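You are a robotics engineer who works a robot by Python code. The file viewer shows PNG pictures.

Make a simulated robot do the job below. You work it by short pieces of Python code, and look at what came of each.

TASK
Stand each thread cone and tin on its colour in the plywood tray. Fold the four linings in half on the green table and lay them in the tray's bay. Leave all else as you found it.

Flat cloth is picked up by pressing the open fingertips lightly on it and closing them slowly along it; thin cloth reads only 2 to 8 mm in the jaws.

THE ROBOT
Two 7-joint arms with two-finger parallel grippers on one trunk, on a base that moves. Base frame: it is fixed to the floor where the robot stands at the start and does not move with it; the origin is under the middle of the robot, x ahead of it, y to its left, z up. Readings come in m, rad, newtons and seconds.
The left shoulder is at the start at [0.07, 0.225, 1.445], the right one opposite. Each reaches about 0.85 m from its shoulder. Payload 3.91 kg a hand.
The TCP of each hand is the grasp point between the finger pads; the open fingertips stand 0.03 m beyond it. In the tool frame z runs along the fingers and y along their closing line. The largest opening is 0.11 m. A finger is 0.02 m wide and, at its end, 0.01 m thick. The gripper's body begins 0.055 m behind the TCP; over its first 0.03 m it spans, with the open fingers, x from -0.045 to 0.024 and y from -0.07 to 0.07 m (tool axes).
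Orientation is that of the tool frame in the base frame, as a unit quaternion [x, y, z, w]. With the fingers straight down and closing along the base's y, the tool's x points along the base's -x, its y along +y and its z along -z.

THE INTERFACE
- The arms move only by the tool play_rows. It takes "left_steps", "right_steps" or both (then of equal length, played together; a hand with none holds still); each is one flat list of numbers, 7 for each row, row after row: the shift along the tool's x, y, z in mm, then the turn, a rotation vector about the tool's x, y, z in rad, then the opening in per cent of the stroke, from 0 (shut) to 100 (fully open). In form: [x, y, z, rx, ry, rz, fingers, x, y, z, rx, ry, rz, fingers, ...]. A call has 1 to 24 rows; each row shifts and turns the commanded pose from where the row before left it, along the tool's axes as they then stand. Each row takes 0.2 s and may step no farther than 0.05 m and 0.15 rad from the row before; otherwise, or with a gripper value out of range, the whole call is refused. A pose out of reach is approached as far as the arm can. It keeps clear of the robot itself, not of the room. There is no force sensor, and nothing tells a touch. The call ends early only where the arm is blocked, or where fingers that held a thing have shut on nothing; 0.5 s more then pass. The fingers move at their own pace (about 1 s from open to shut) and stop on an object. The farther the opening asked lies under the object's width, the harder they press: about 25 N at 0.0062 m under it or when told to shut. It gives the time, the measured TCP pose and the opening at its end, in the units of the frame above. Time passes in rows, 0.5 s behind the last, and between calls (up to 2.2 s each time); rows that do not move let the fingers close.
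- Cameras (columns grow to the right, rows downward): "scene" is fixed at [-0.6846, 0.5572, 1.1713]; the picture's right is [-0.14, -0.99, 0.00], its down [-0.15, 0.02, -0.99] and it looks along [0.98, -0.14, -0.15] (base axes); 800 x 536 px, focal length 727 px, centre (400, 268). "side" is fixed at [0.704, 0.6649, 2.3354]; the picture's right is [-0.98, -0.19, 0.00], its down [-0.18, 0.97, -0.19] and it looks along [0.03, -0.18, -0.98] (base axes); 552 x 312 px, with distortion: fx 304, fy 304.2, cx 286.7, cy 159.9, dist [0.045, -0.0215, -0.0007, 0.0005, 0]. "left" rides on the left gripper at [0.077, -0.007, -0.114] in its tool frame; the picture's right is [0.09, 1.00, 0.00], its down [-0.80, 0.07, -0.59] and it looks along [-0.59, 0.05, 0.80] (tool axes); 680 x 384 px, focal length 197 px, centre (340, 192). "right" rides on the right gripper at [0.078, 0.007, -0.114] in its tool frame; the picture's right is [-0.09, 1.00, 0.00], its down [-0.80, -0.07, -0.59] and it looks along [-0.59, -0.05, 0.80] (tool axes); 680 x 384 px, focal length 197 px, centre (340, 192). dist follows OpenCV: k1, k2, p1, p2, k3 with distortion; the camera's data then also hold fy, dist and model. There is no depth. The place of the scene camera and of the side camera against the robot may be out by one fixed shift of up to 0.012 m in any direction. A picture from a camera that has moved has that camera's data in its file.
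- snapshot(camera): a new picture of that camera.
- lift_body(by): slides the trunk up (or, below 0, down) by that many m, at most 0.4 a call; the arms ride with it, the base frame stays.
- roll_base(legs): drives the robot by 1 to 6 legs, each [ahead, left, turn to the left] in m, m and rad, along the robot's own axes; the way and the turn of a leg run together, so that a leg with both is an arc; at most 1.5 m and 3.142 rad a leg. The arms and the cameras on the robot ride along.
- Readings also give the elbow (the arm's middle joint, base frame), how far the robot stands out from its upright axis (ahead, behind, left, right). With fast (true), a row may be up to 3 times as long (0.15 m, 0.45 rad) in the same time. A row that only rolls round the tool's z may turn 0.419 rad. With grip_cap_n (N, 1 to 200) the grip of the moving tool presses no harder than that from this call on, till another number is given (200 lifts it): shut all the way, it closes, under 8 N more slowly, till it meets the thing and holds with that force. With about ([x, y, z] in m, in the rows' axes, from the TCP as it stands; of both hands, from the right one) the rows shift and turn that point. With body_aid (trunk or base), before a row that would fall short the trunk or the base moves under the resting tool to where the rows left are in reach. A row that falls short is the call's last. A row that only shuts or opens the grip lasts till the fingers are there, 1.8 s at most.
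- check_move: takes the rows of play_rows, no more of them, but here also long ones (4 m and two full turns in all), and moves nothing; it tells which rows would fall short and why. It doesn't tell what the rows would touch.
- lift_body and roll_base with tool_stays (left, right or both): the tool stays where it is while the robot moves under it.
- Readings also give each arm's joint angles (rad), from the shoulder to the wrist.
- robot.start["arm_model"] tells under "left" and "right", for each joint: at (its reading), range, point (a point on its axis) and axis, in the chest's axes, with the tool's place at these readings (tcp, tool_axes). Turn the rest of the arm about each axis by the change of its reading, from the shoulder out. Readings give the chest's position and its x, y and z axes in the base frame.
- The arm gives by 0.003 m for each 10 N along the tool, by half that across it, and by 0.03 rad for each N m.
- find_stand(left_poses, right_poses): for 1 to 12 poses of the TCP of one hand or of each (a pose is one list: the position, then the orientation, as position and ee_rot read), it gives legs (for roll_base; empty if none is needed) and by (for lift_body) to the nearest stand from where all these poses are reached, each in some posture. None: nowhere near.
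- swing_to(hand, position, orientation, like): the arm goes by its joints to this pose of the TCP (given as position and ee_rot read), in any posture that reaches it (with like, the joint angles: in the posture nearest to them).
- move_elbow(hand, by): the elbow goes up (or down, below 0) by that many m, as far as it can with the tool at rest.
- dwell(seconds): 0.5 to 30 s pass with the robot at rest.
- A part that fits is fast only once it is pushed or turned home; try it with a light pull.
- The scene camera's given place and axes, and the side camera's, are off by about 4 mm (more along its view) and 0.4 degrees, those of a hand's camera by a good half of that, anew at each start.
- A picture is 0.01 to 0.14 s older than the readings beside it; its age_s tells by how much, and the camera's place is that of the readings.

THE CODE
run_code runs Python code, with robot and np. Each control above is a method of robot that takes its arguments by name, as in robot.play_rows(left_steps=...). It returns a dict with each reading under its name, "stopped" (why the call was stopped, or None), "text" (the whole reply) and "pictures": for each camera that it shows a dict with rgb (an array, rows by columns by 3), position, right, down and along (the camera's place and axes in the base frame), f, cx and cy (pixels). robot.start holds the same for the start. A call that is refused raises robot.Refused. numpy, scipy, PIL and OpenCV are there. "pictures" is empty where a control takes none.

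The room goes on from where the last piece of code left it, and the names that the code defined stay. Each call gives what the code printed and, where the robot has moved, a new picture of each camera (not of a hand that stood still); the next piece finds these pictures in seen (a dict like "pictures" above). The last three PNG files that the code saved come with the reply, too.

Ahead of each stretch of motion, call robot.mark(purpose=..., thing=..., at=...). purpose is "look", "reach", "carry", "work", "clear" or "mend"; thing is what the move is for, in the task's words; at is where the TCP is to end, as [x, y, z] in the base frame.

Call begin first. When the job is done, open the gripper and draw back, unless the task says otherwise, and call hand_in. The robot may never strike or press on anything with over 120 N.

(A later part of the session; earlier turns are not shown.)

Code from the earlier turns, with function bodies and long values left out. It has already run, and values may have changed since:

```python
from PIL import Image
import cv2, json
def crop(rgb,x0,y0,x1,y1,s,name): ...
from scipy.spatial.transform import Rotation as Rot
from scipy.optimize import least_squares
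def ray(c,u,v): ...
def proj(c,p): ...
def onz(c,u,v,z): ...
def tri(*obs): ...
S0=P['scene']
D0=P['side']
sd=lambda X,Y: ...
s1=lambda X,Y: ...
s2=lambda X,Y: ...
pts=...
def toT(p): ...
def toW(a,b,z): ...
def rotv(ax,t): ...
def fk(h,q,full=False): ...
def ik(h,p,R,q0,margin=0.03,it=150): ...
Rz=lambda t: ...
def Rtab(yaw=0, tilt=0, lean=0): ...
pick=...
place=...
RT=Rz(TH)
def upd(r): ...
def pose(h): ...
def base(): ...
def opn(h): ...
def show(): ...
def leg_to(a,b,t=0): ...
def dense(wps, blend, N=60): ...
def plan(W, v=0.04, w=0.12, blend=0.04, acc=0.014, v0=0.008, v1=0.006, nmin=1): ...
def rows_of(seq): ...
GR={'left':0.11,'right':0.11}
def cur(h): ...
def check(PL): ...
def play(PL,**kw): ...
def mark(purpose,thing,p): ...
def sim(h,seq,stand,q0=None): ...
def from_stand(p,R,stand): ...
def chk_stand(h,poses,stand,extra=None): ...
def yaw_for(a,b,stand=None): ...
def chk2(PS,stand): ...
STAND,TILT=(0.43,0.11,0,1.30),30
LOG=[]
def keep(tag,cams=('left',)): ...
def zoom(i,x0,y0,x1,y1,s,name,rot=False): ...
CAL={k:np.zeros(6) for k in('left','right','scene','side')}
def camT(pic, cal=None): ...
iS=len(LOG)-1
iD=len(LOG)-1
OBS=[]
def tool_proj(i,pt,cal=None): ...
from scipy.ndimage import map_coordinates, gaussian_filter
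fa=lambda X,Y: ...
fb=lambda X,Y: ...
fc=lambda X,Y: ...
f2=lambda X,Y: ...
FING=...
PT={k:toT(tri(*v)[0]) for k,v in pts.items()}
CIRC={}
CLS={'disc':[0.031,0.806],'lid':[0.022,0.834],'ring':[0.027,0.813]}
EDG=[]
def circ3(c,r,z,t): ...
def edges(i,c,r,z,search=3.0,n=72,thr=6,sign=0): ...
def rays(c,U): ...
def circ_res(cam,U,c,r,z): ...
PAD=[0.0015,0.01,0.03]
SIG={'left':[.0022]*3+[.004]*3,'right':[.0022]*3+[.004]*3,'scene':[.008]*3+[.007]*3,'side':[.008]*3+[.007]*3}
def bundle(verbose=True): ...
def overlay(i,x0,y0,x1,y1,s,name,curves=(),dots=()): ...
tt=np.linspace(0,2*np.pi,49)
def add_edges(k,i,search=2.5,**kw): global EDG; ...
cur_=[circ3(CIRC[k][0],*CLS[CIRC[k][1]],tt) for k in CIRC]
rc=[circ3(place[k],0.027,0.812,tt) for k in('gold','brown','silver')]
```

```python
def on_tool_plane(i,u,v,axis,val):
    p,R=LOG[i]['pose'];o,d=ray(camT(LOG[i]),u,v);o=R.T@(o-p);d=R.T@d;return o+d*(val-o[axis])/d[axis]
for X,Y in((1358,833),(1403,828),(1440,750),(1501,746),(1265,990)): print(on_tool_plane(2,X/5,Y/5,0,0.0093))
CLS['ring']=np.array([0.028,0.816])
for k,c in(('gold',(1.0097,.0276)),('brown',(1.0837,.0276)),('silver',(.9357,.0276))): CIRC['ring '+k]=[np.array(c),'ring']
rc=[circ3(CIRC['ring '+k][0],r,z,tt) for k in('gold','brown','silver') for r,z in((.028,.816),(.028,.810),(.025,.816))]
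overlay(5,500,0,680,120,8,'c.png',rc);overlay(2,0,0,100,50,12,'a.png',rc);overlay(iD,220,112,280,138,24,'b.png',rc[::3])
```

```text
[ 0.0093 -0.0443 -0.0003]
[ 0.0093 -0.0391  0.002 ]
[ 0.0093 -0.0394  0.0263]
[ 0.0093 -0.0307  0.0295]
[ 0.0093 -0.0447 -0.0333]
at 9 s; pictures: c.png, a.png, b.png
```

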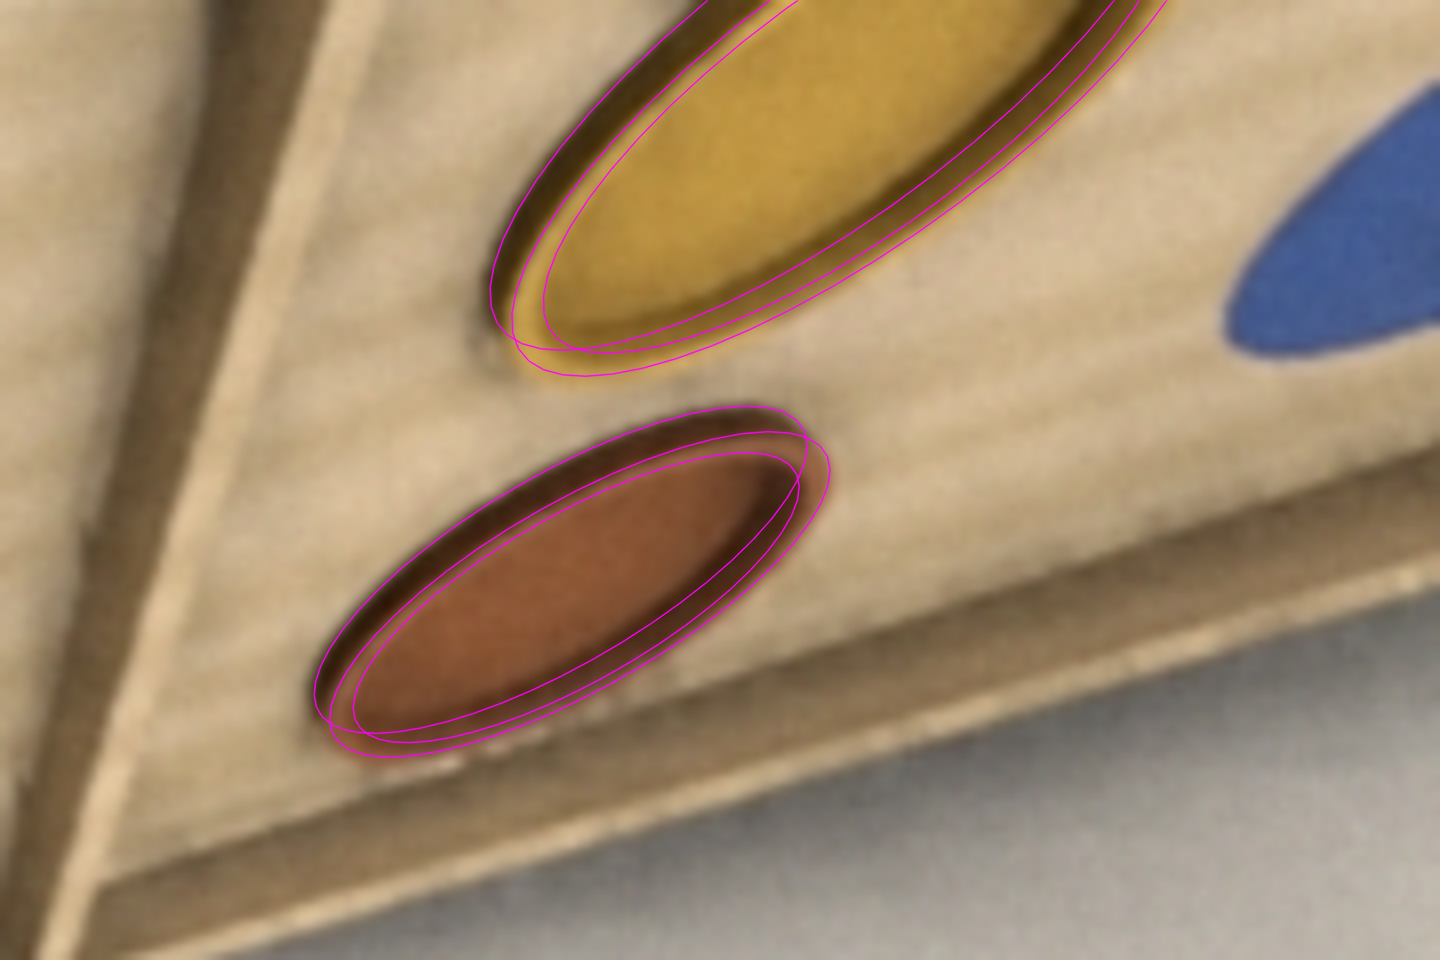

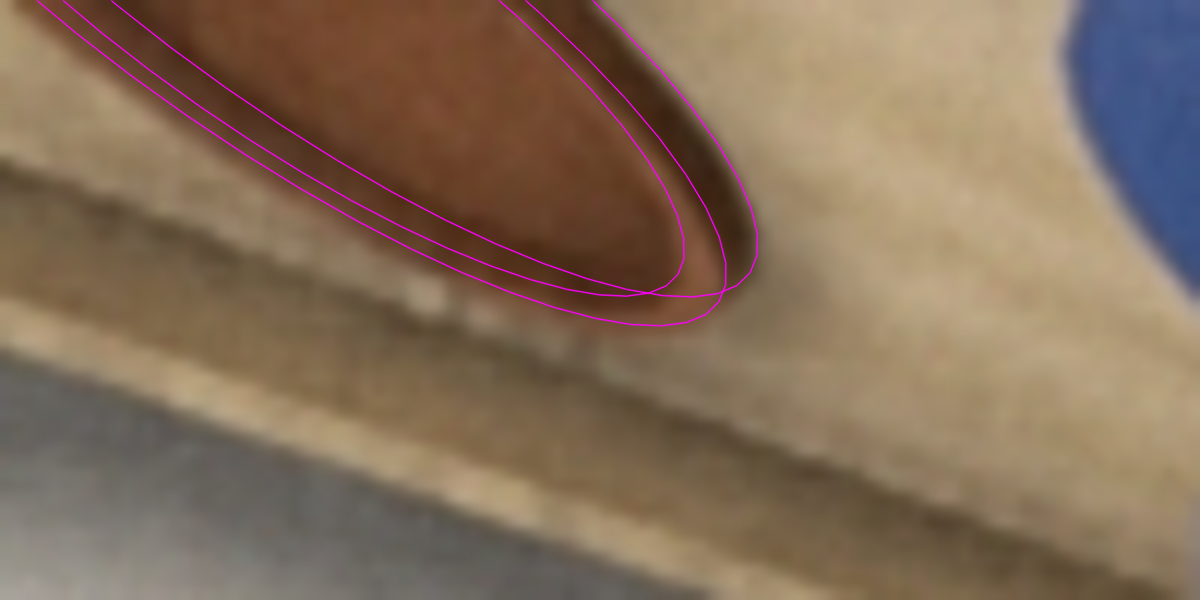

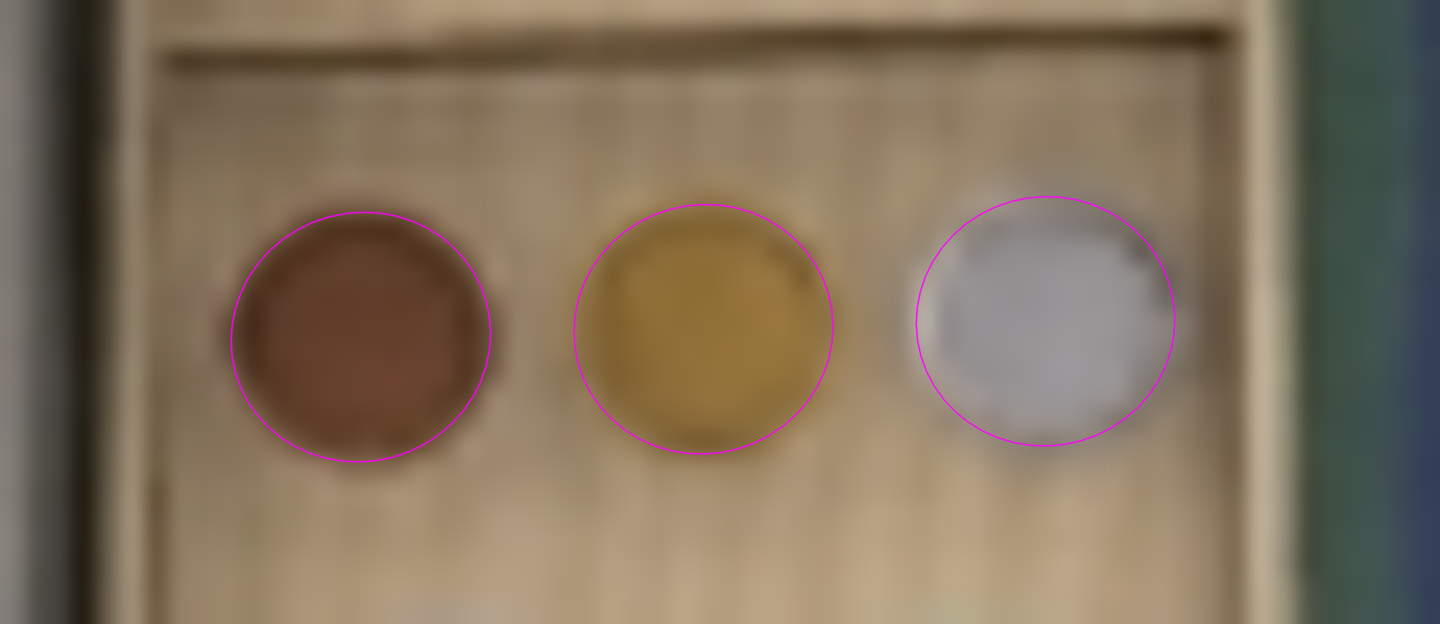

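```python
ZT,ZF=0.800,0.8103
def tcp_for(c,zb,R,tin):
    hG,d=(0.0255,0.0185) if tin else (0.060,0.012)
    return np.array([c[0],c[1],zb+hG])-d*R[:,2]
def go(W,chk=True,**kw):
    pk={k:kw.pop(k) for k in list(kw) if k in('grip_cap_n',)}
    PL=plan({h:[cur(h)]+W[h] for h in W},**kw)
    if chk:
        t=check(PL)
        if not t.startswith('every'): print(t);raise RuntimeError('not in reach')
    return play(PL,**pk)
def grip(G,n=1,**kw):
    r=upd(robot.play_rows(**{h+'_steps':[0,0,0,0,0,0,float(G[h]/0.11*100)]*n for h in G},**kw))
    for h in G: GR[h]=G[h]
    print('grip',{h:opn(h) for h in G},r['stopped']);return r
CIRC['ring brown'][0]=np.array([1.0845,.0276]);CIRC['ring silver'][0]=np.array([.9349,.0276]);CLS['ring']=np.array([.029,.816])
c=CIRC['lid gold'][0];R1=Rtab(22,TILT);pg=tcp_for(c,ZT,R1,True)
mark('reach','gold tin',pg)
go({'left':[(pg+[0,0,0.04],R1,0.057),(pg,R1,0.057)]},v=[0.025,0.015],blend=0.015)
grip({'left':0.034});show();print(keep('gold gripped'))
```

```text
left rows 6 err mm [ 1.8  1.1 -0.6] rot [ 0.     0.003 -0.001] open 0.0566
grip {'left': 0.0448} None
left [0.8973 0.4008 0.8414] z [ 0.4608  0.1872 -0.8675] y [-0.3752  0.927   0.0007] open 0.0448 q [-0.24 -0.04  0.05  1.88  0.4  -1.1  -0.1 ] elb [0.4561 0.313  1.004 ]
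right [ 0.8891 -0.2182  0.9795] z [ 0.453  -0.2061 -0.8674] y [0.418  0.9084 0.0024] open 0.11 q [-0.21  0.18  0.11  2.22 -0.   -1.54  0.41] elb [ 0.4671 -0.1824  1.007 ]
base [0.4341 0.0951 0.005 ] chest z 1.2998 stopped None t 11.6
[9]
at 12 s; pictures: scene, left, side
```

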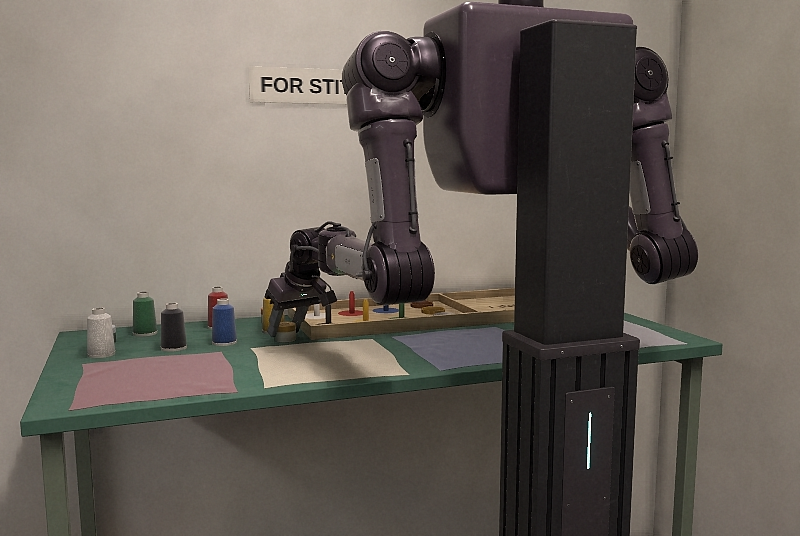

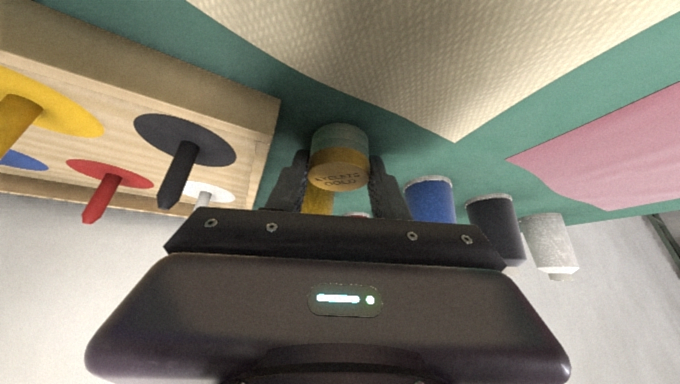

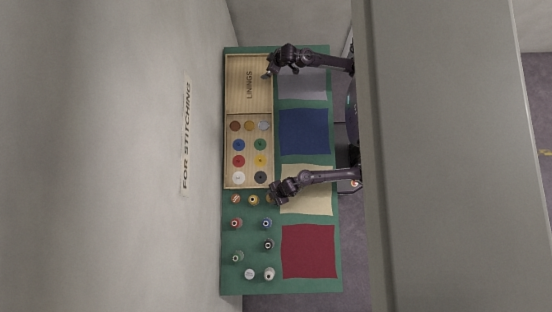

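```python
def fit_circle(i,c,r,z,search=3.0,free='xy',iters=3,**kw):
    x=np.array([c[0],c[1],z,r]);idx=[0,1]+([2] if 'z' in free else [])+([3] if 'r' in free else [])
    for it in range(iters):
        U=edges(i,x[:2],x[3],x[2],search=search if it==0 else max(1.25,search/2**it),**kw);cam=camT(LOG[i])
        def f(y):
            w=x.copy();w[idx]=y;return circ_res(cam,U,w[:2],w[3],w[2])
        s=least_squares(f,x[idx],loss='cauchy',f_scale=0.3,x_scale=0.001);x[idx]=s.x
    return x,round(float(np.median(np.abs(s.fun))),2),U
x,e,U=fit_circle(9,CIRC['lid gold'][0],*CLS['lid']);print(x,e)
x2,e,U=fit_circle(9,CIRC['lid gold'][0],*CLS['lid'],free='z');print(x2,e)
for k in('black','yellow','red'): print(k,fit_circle(9,CIRC['disc '+k][0],*CLS['disc'])[:2],CIRC['disc '+k][0])
overlay(9,280,100,400,210,8,'a.png',[circ3(x[:2],x[3],x[2],tt),circ3(x[:2],0.0222,0.8,tt)],[U])
p,R=pose('left');HOLD=R.T@(np.array([x[0],x[1],ZT])-p);print(HOLD)
CMD={'left':pose('left'),'right':pose('right')}
def cur(h): return (CMD[h][0],CMD[h][1],GR[h])
def play(PL,**kw):
    Rw={h:rows_of(PL[h]) for h in PL};n=len(list(Rw.values())[0])
    for i in range(0,n,24):
        r=upd(robot.play_rows(**{h+'_steps':[float(x) for x in Rw[h][i:i+24].ravel()] for h in Rw},**kw))
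        for h in PL: p,R,g=PL[h][min(i+24,n)];GR[h]=g;CMD[h]=(p,R)
        if r['stopped']:
            print('STOPPED',r['stopped'])
            for h in PL: CMD[h]=pose(h)
            raise RuntimeError('stopped')
    for h in PL:
        p,R=pose(h);print(h,'rows',n,'err mm',np.round((p-PL[h][-1][0])*1000,1),'rot',np.round(Rot.from_matrix(R@PL[h][-1][1].T).as_rotvec(),3),'open',opn(h))
    return r
def held_at(c,zb,R): return np.array([c[0],c[1],zb])-R@HOLD
R2=Rtab(2,TILT);c2=CIRC['ring gold'][0];g=GR['left']
pe=held_at(c2,ZF+0.026,R2)
mark('carry','gold tin',held_at(c2,ZF,R2))
go({'left':[(p+[0,0,0.088],R,g),(held_at(c2,0.888,R2),R2,g),(pe,R2,g)]},v=[0.03,0.04,0.02],blend=0.035)
show();print(keep('gold over ring'))
```

```text
[0.9039 0.4041 0.834  0.023 ] 0.29
[0.9068 0.4049 0.8324 0.023 ] 0.18
black (array([0.9545, 0.2976, 0.8105, 0.0326]), 0.1) [0.9546 0.2977]
yellow (array([0.9546, 0.2127, 0.8105, 0.0326]), 0.17) [0.9545 0.2127]
red (array([1.0651, 0.2123, 0.8105, 0.0326]), 0.1) [1.0648 0.2125]
[0.0142 0.0006 0.0396]
left rows 16 err mm [-0.6 -0.7  0.2] rot [ 0.003 -0.003  0.005] open 0.0448
left [1.0017 0.026  0.8779] z [ 0.502   0.0224 -0.8646] y [-0.04    0.9992  0.0027] open 0.0448 q [ 0.46 -0.13 -0.9   1.22  0.5  -1.25  0.45] elb [0.649  0.2685 1.04  ]
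right [ 0.8892 -0.2189  0.9792] z [ 0.4533 -0.2041 -0.8677] y [0.4174 0.9087 0.0043] open 0.11 q [-0.21  0.18  0.11  2.22 -0.   -1.54  0.41] elb [ 0.4671 -0.1824  1.007 ]
base [0.4341 0.0951 0.005 ] chest z 1.2995 stopped None t 15.9
[10]
at 16 s; pictures: scene, left, side, a.png
```

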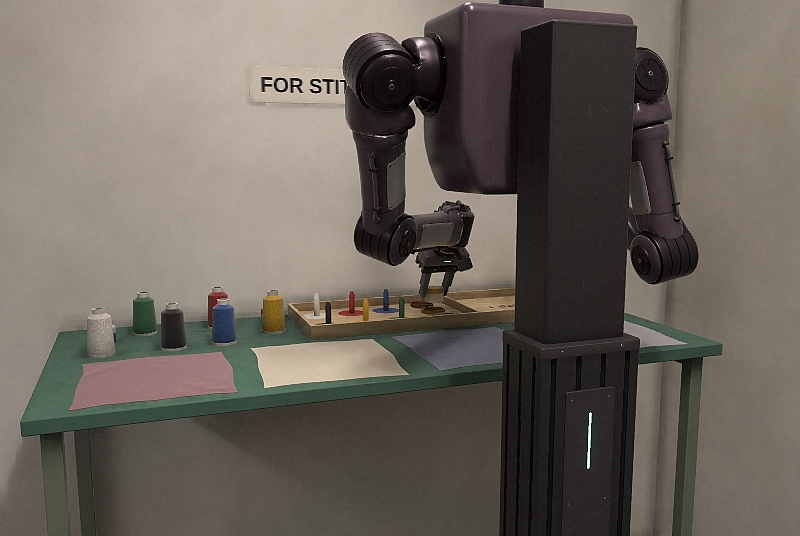

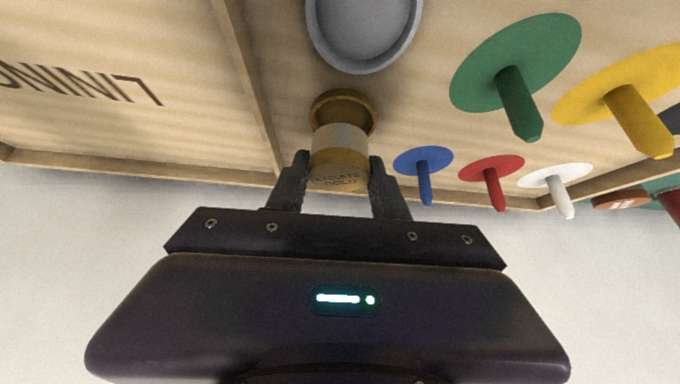

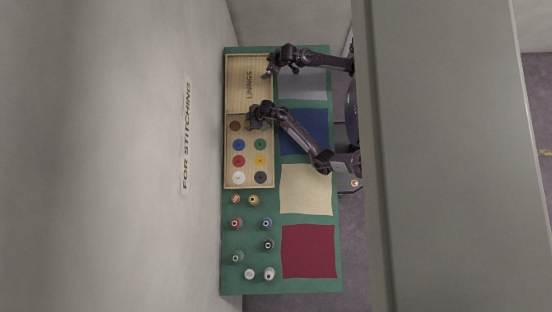

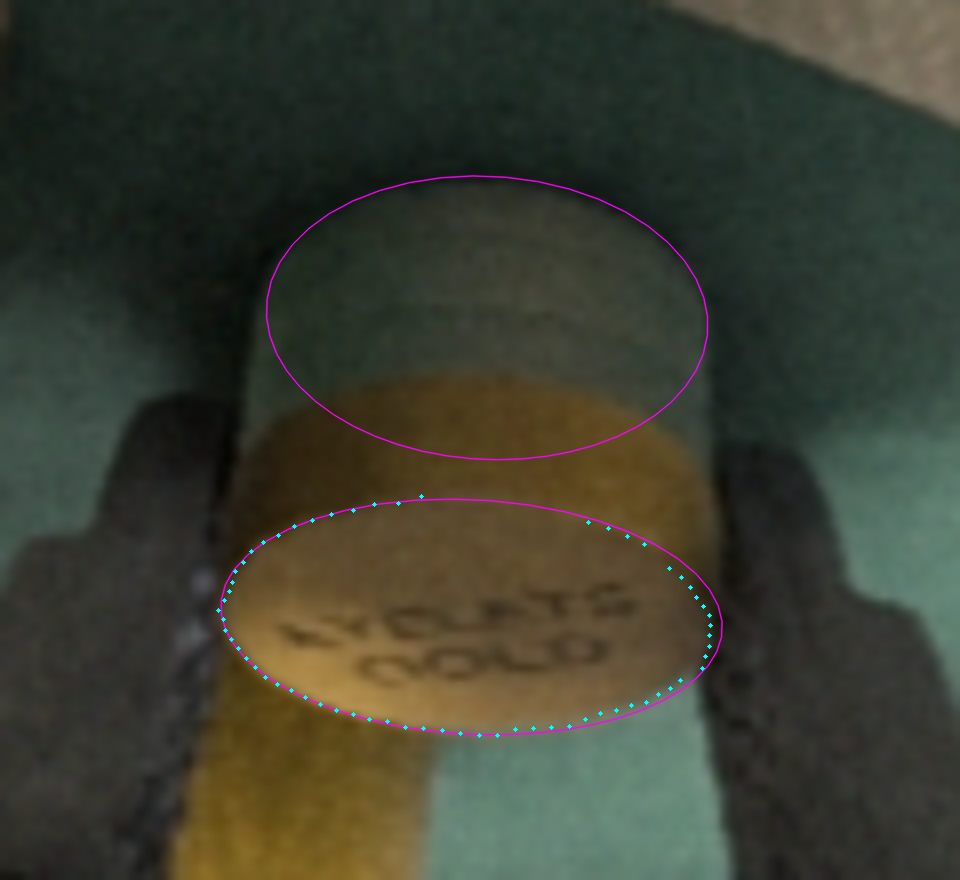

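```python
for k,i in [('disc green',10),('disc yellow',10),('disc blue',10),('disc red',10),('disc white',10),('disc black',9),('disc yellow',9),('disc red',9)]: add_edges(k,i,1.5)
bundle()
def held_curves(i,spec):
    p,R=LOG[i]['pose'];c=p+R@HOLD;return [circ3(c[:2],r,c[2]+h,tt) for r,h in spec]
rc=[circ3(CIRC['ring '+k][0],r,z,tt) for k in('gold','silver') for r,z in((.029,.816),(.026,.816))]
overlay(10,270,0,450,200,7,'a.png',rc+held_curves(10,[(.0222,0),(.023,.034)]))
pg_=[np.array([[*(CIRC['disc '+k][0]+0.0065*np.array([np.cos(t),np.sin(t)])),z] for t in tt]) for k in('green','yellow','blue') for z in(ZF,ZF+0.045)]+[circ3(CIRC['disc '+k][0],.003,ZF+.055,tt) for k in('green','yellow','blue')]
overlay(10,380,0,680,220,5,'b.png',pg_)
```

```text
left [ 0.4 -0.1  1.8] [-0.1   0.14 -0.2 ]
right [ 0.4  2.9 -3.8] [-0.15 -0.2   0.07]
scene [12.4 -4.4 -3.4] [-0.18 -0.54 -0.07]
side [ 1.4 -6.8 -0.9] [-0.17  0.02  0.15]
pt rms 0.33866152830857876 bad []
fing [ 0.2  0.9  0.2  0.2  0.4  0.1 -0.1 -0.1 -0.6 -0.2 -0.2 -0.5 -0.2 -0.1  0.2 -0.4 -0.4  0.3  0.3  0.2 -0.1 -0.2] [0.0014 0.0094 0.0297]
[('disc white', 2, 71, 0.21), ('disc red', 2, 69, 0.13), ('disc blue', 2, 56, 0.13), ('disc black', 2, 40, 0.15), ('disc white', 4, 67, 0.18), ('disc red', 4, 69, 0.13), ('disc blue', 4, 68, 0.13), ('disc black', 4, 68, 0.12), ('disc yellow', 4, 67, 0.13), ('disc green', 4, 22, 0.09), ('lid gold', 2, 68, 0.14), ('lid gold', 4, 71, 0.19), ('lid brown', 2, 57, 0.13), ('lid silver', 2, 72, 0.16), ('disc white', 8, 24, 0.11), ('disc black', 8, 24, 0.11), ('disc red', 8, 24, 0.12), ('disc yellow', 8, 24, 0.14), ('disc blue', 8, 24, 0.15), ('disc green', 8, 24, 0.12), ('disc green', 10, 52, 0.13), ('disc yellow', 10, 49, 0.13), ('disc blue', 10, 69, 0.13), ('disc red', 10, 68, 0.16), ('disc white',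 10, 69, 0.26), ('disc black', 9, 69, 0.1), ('disc yellow', 9, 39, 0.17), ('disc red', 9, 69, 0.13)]
{'disc': array([0.0326, 0.8108]), 'lid': array([0.023 , 0.8344]), 'ring': array([0.029, 0.816])}
disc white [1.0638 0.2973]
disc black [0.9539 0.2975]
disc red [1.0639 0.2123]
disc yellow [0.9538 0.2125]
disc blue [1.0636 0.1274]
disc green [0.9538 0.1276]
lid gold [0.9034 0.4029]
lid brown [1.0749 0.4016]
lid silver [1.0075 0.7543]
ring gold [1.0097 0.0276]
ring brown [1.0845 0.0276]
ring silver [0.9349 0.0276]
at 16 s; pictures: a.png, b.png
```

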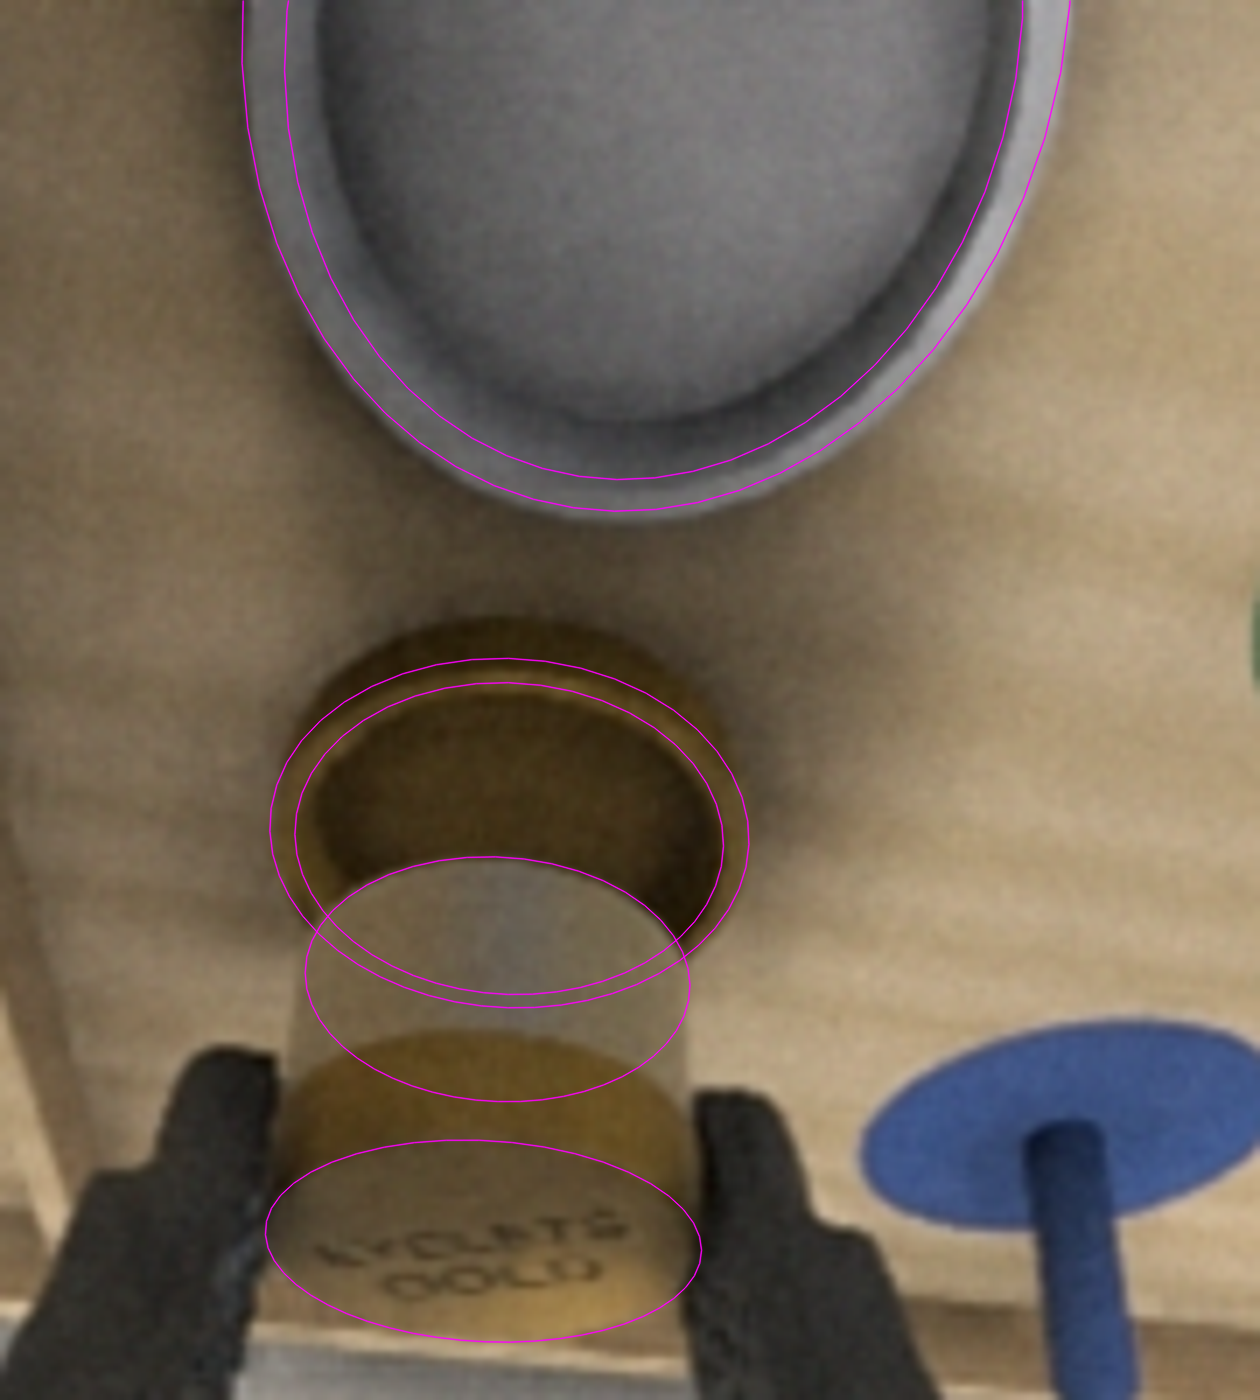

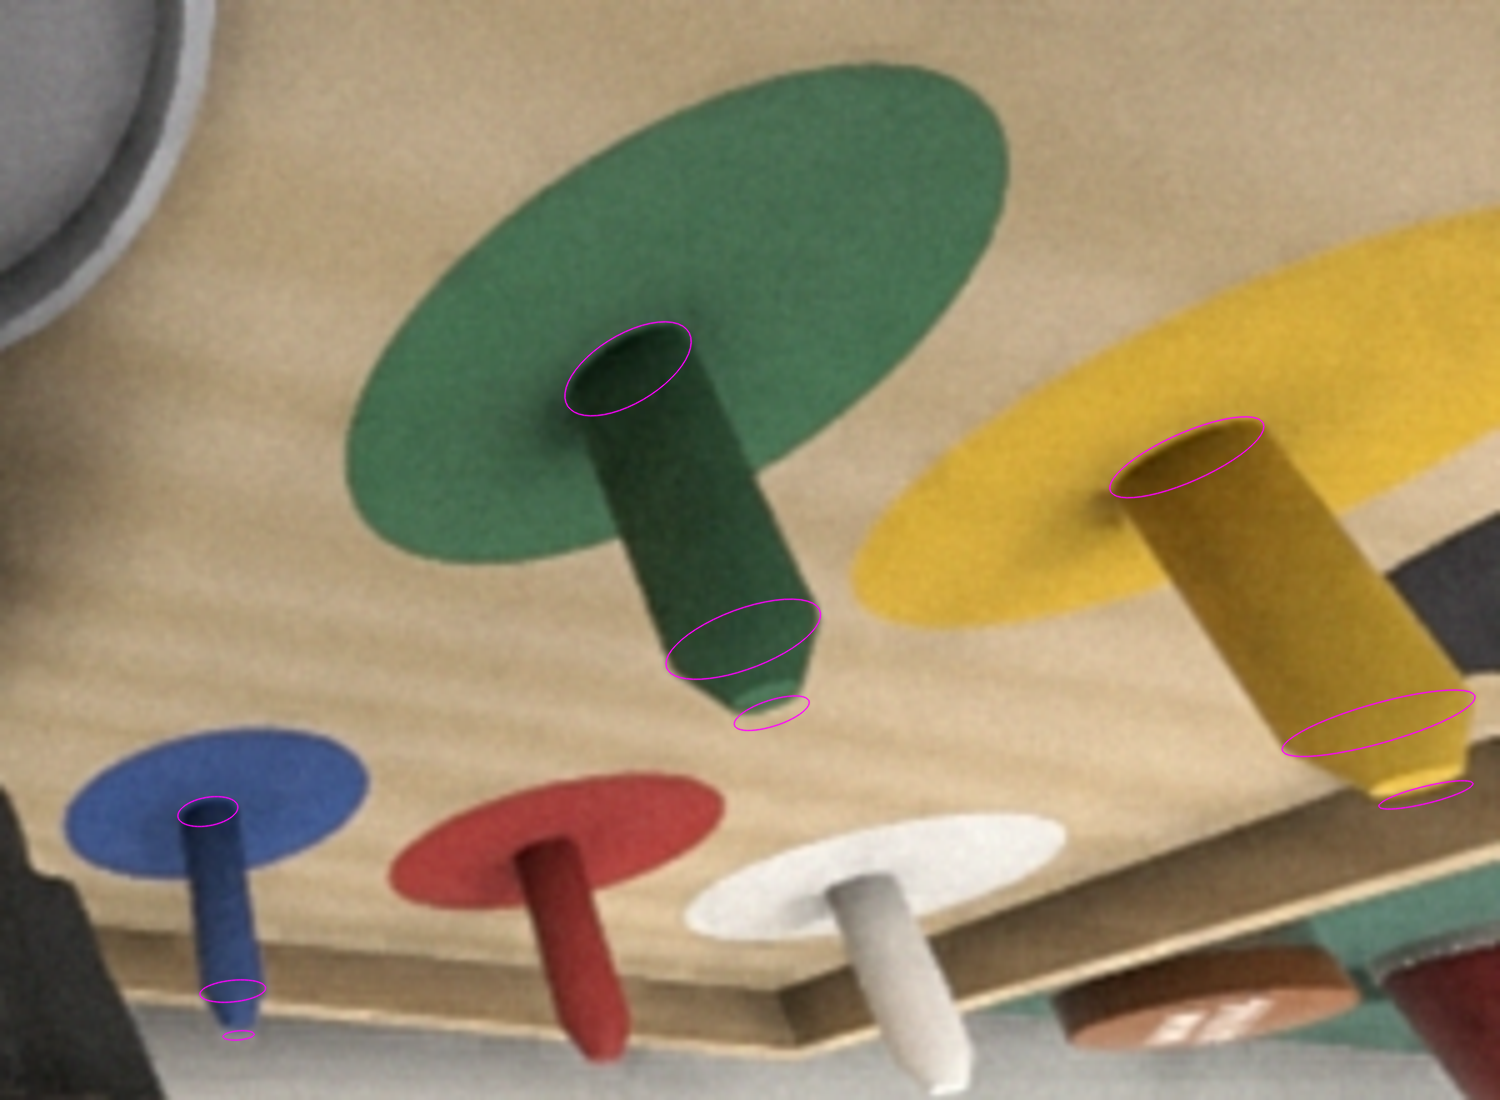

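```python
ZF=0.8106
for k in('gold','brown','silver'): CIRC['ring '+k][0]=CIRC['ring '+k][0]-[0.0004,0]
def off(h): return pose(h)[0]-CMD[h][0]
def set_down(c,R,zb=None,v=0.01):
    pe=held_at(c,ZF if zb is None else zb,R)-off('left')*[1,1,0.5]
    go({'left':[(pe,R,GR['left'])]},v=v,v1=0.003,v0=0.006)
    p,Rm=pose('left');print('thing at',p+Rm@HOLD,'target',c)
set_down(CIRC['ring gold'][0],R2)
mark('clear','gold tin',CMD['left'][0]+[0,0,0.1]);grip({'left':0.062})
CONE={k:PT[n+' top'][:2].copy() for k,n in(('white','white'),('black','black'),('blue','blue'),('yellow','yel'),('green','green'),('red','red'))}
print(CONE)
def reach_for(name,c,tin,yaw=None,zc=0.955,via=()):
    R=Rtab(yaw_for(*c) if yaw is None else yaw,TILT);pg=tcp_for(c,ZT,R,tin);p,R0_=CMD['left'];g=0.062 if tin else 0.068
    mark('reach',name,pg)
    go({'left':[(np.r_[p[:2],zc],R0_,GR['left'])]+list(via)+[(np.r_[pg[:2],zc],R,g),(pg,R,g)]},v=[0.03]+[0.045]*(1+len(via))+[0.022],blend=0.03)
    grip({'left':0.034});i=keep(name+' gripped')[0];show();return i
i=reach_for('white cone',CONE['white'],False)
```

```text
left rows 3 err mm [-1.  -0.2  0.1] rot [ 0.003 -0.005  0.005] open 0.0448
thing at [1.0091 0.0282 0.8107] target [1.0093 0.0276]
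grip {'left': 0.0619} None
{'white': array([0.9151, 0.7574]), 'black': array([0.9162, 0.6236]), 'blue': array([0.9243, 0.5236]), 'yellow': array([0.986 , 0.4114]), 'green': array([1.0651, 0.676 ]), 'red': array([1.0711, 0.5199])}
left rows 25 err mm [-0.6 -0.1  0.5] rot [-0.001 -0.001  0.002] open 0.0678
grip {'left': 0.0338} None
left [0.9098 0.7534 0.8717] z [ 0.3671  0.3394 -0.8661] y [-0.681   0.7323 -0.0017] open 0.0338 q [ 0.35  0.21  0.88  1.26  0.11 -1.13 -0.29] elb [0.6194 0.4017 1.032 ]
right [ 0.8892 -0.2169  0.9798] z [ 0.4521 -0.2084 -0.8673] y [0.4202 0.9074 0.001 ] open 0.11 q [-0.21  0.18  0.11  2.22 -0.   -1.54  0.41] elb [ 0.4671 -0.1824  1.007 ]
base [0.4341 0.0951 0.005 ] chest z 1.2994 stopped None t 25.5
at 26 s; pictures: scene, left, side
```

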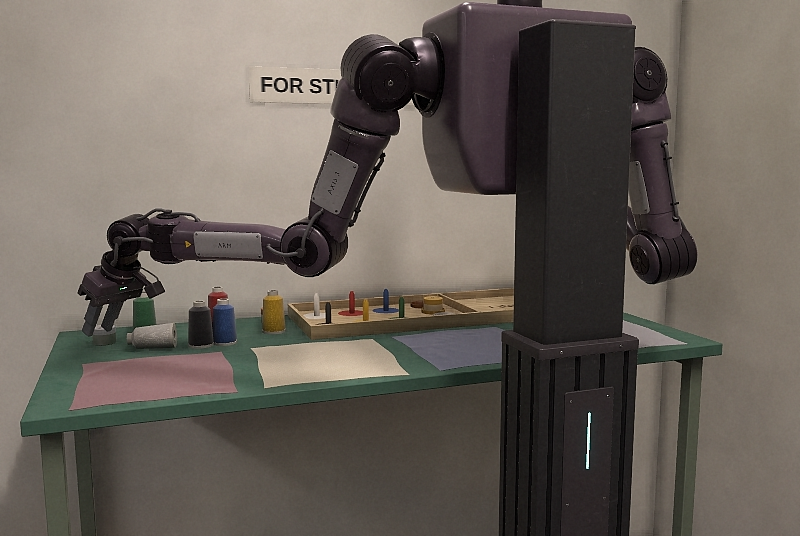

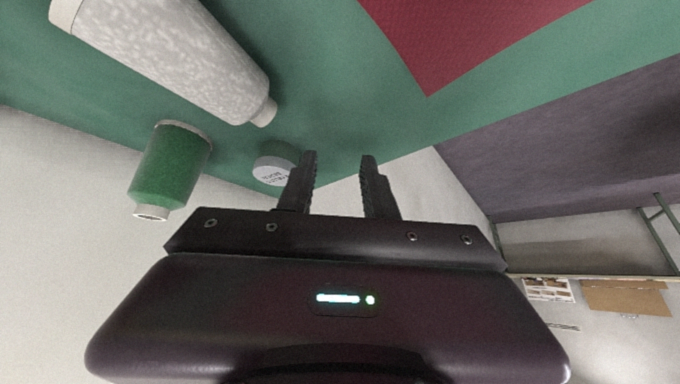

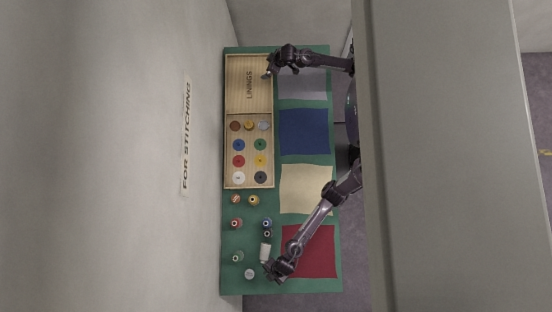

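```python
Rw=Rtab(yaw_for(*CONE['white']),TILT);pg=tcp_for(CONE['white'],ZT,Rw,False);p0=held_at(CIRC['ring gold'][0],ZF,R2)
PL=plan({'left':[(p0,R2,.062),(np.r_[p0[:2],.955],R2,.062),(np.r_[pg[:2],.955],Rw,.068),(pg,Rw,.068)]},v=[.03,.045,.022],blend=.03)
print(np.round([w[0] for w in PL['left']][-9:],4))
i1,i2=keep('mishap',('scene','side'));print(i1,i2,i)
zoom(i1,60,270,300,370,6,'a.png');zoom(i2,215,185,295,295,12,'b.png');zoom(i,20,0,340,230,5,'c.png')
```

```text
[[0.9304 0.5961 0.955 ]
 [0.9249 0.6398 0.955 ]
 [0.9195 0.6834 0.955 ]
 [0.9145 0.7228 0.9549]
 [0.9114 0.7473 0.9459]
 [0.9107 0.7534 0.9257]
 [0.9107 0.7534 0.9042]
 [0.9107 0.7534 0.8829]
 [0.9107 0.7534 0.8704]]
12 13 11
at 26 s; pictures: a.png, b.png, c.png
```

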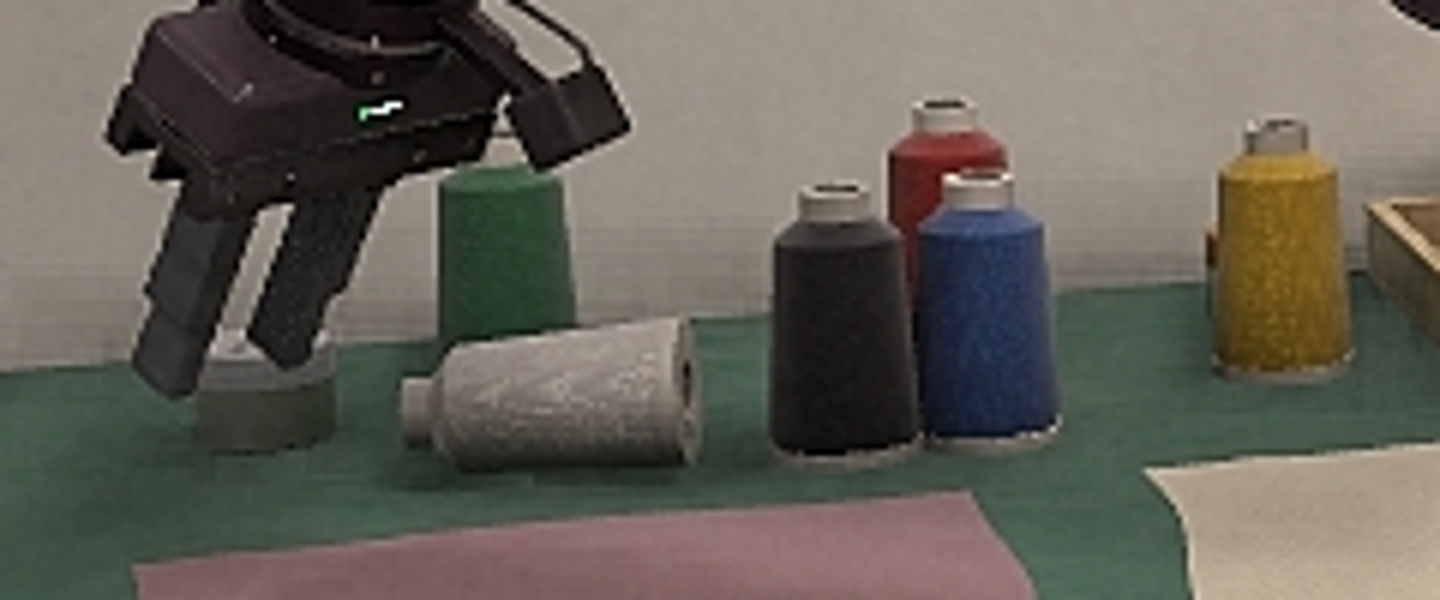

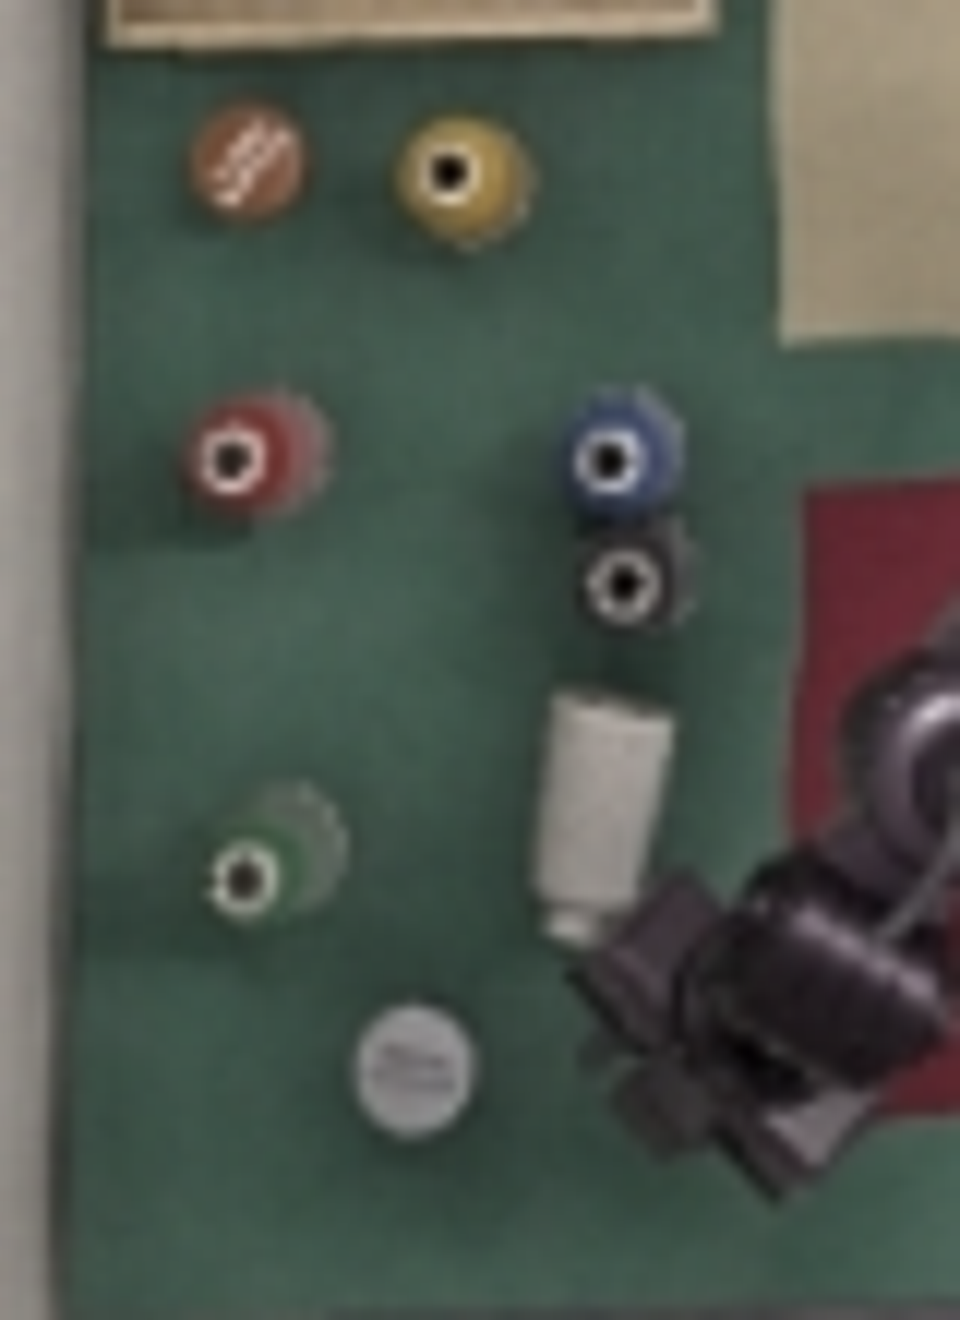

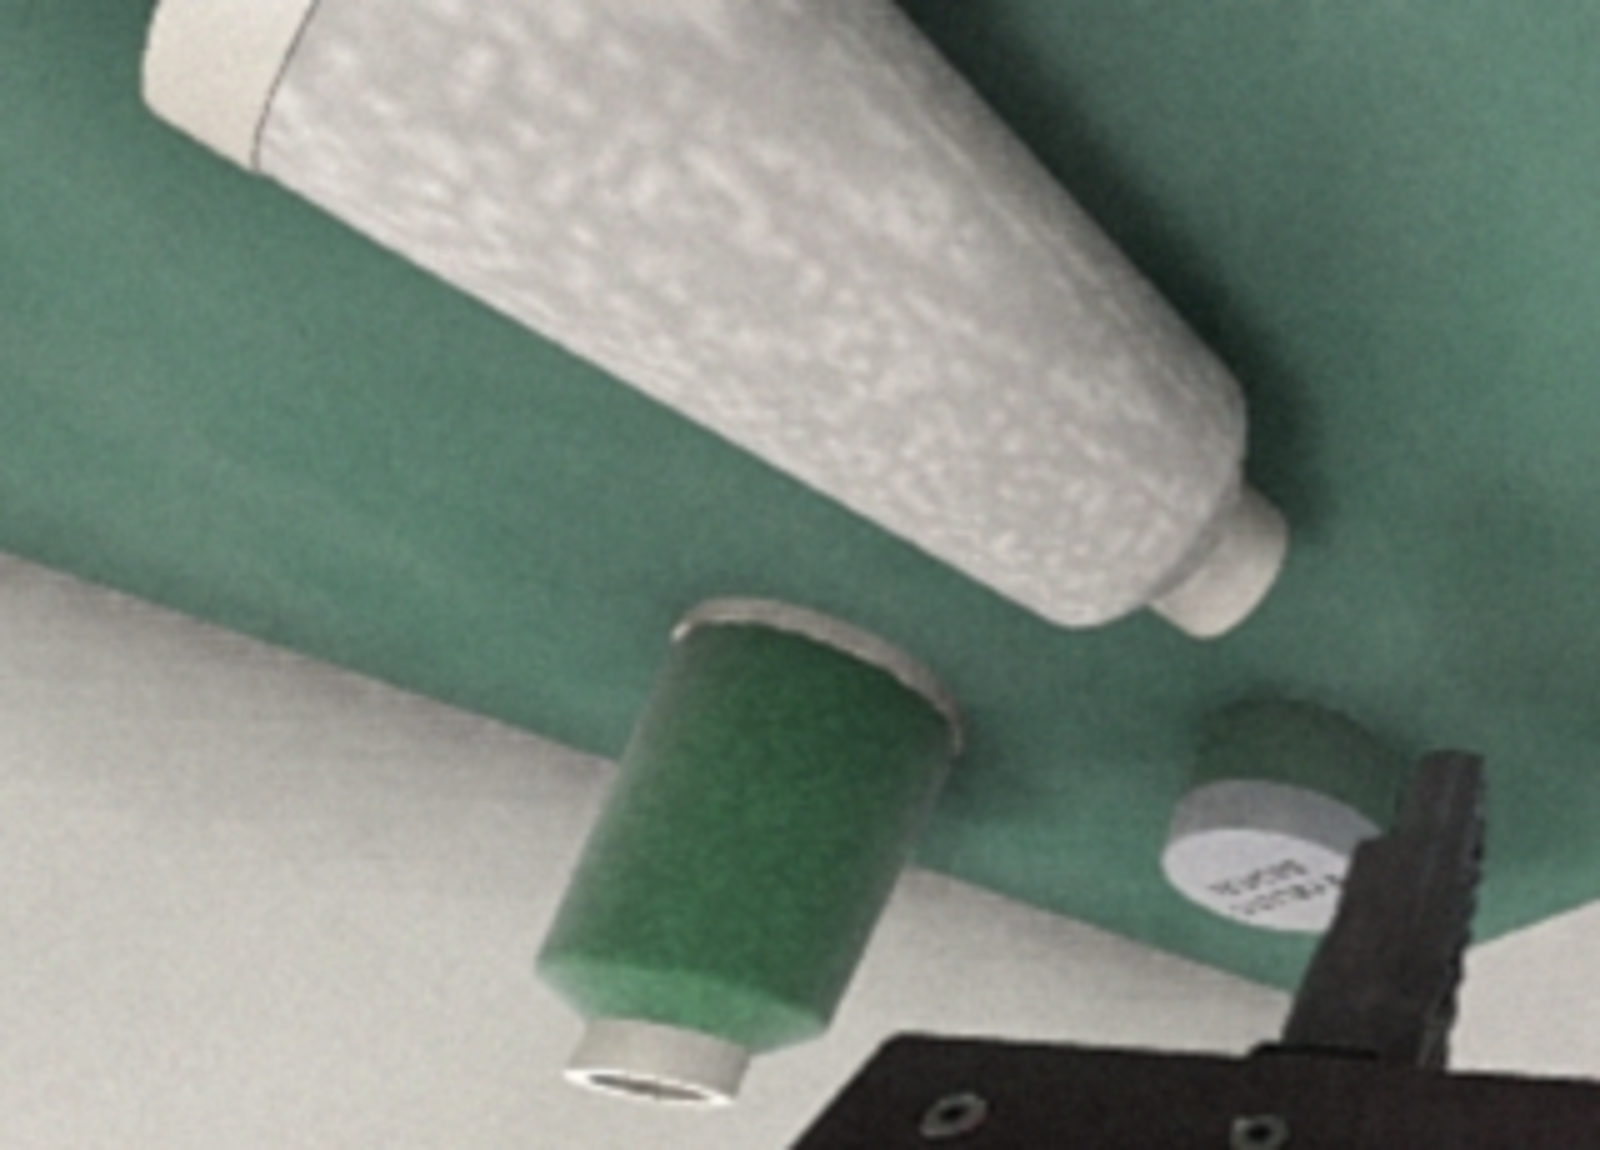

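```python
cS,cD=camT(LOG[12]),camT(LOG[13])
sd=lambda X,Y:(cD,215+X/12,185+Y/12);sc=lambda X,Y:(cS,60+X/6,270+Y/6)
wb=tri(sd(612,705),sc(686,390));wn=tri(sd(575,940),sc(403,413));print(wb,wn,np.linalg.norm(wb[0]-wn[0]))
for k,a,b in(('black',sd(622,583),sc(835,189)),('blue',sd(608,461),sc(978,174)),('red',sd(232,459),sc(944,103)),('yellow',sd(449,172),sc(1277,123))): print(k,tri(a,b),onz(*a,0.89),CONE[k])
PROF=[(0.026,0.0),(0.026,0.004),(0.0215,0.072),(0.012,0.080),(0.012,0.090)]
def ring3(c,ax,r,h):
    ax=ax/np.linalg.norm(ax);u=np.cross(ax,[1,0,0.01]);u/=np.linalg.norm(u);v=np.cross(ax,u)
    return c+ax*h+r*(np.cos(tt)[:,None]*u+np.sin(tt)[:,None]*v)
def cone_curves(c,ax=np.array([0,0,1.])): return [ring3(np.array(c),np.array(ax),r,h) for r,h in PROF]
cv=cone_curves(wb[0],wn[0]-wb[0])+cone_curves([*CONE['green'],ZT])+[circ3(CIRC['lid silver'][0],*CLS['lid'],tt)]
overlay(11,20,0,340,230,5,'a.png',cv)
overlay(2,290,40,530,190,6,'b.png',sum([cone_curves([*CONE[k],ZT]) for k in CONE],[]))
```

```text
(array([0.9295, 0.6211, 0.8232]), [0.0, 0.0]) (array([0.9455, 0.7103, 0.8193]), [0.0003, 0.0003]) 0.09074021797776902
black (array([0.9206, 0.5707, 0.8899]), [0.0002, 0.0002]) [0.9206 0.5704 0.89  ] [0.9162 0.6236]
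blue (array([0.9253, 0.5241, 0.891 ]), [0.0004, 0.0004]) [0.9254 0.5245 0.89  ] [0.9243 0.5236]
red (array([1.0709, 0.5198, 0.8904]), [0.0001, 0.0001]) [1.071  0.5197 0.89  ] [1.0711 0.5199]
yellow (array([0.9865, 0.4117, 0.8908]), [0.0001, 0.0001]) [0.9866 0.4117 0.89  ] [0.986  0.4114]
at 26 s; pictures: a.png, b.png
```

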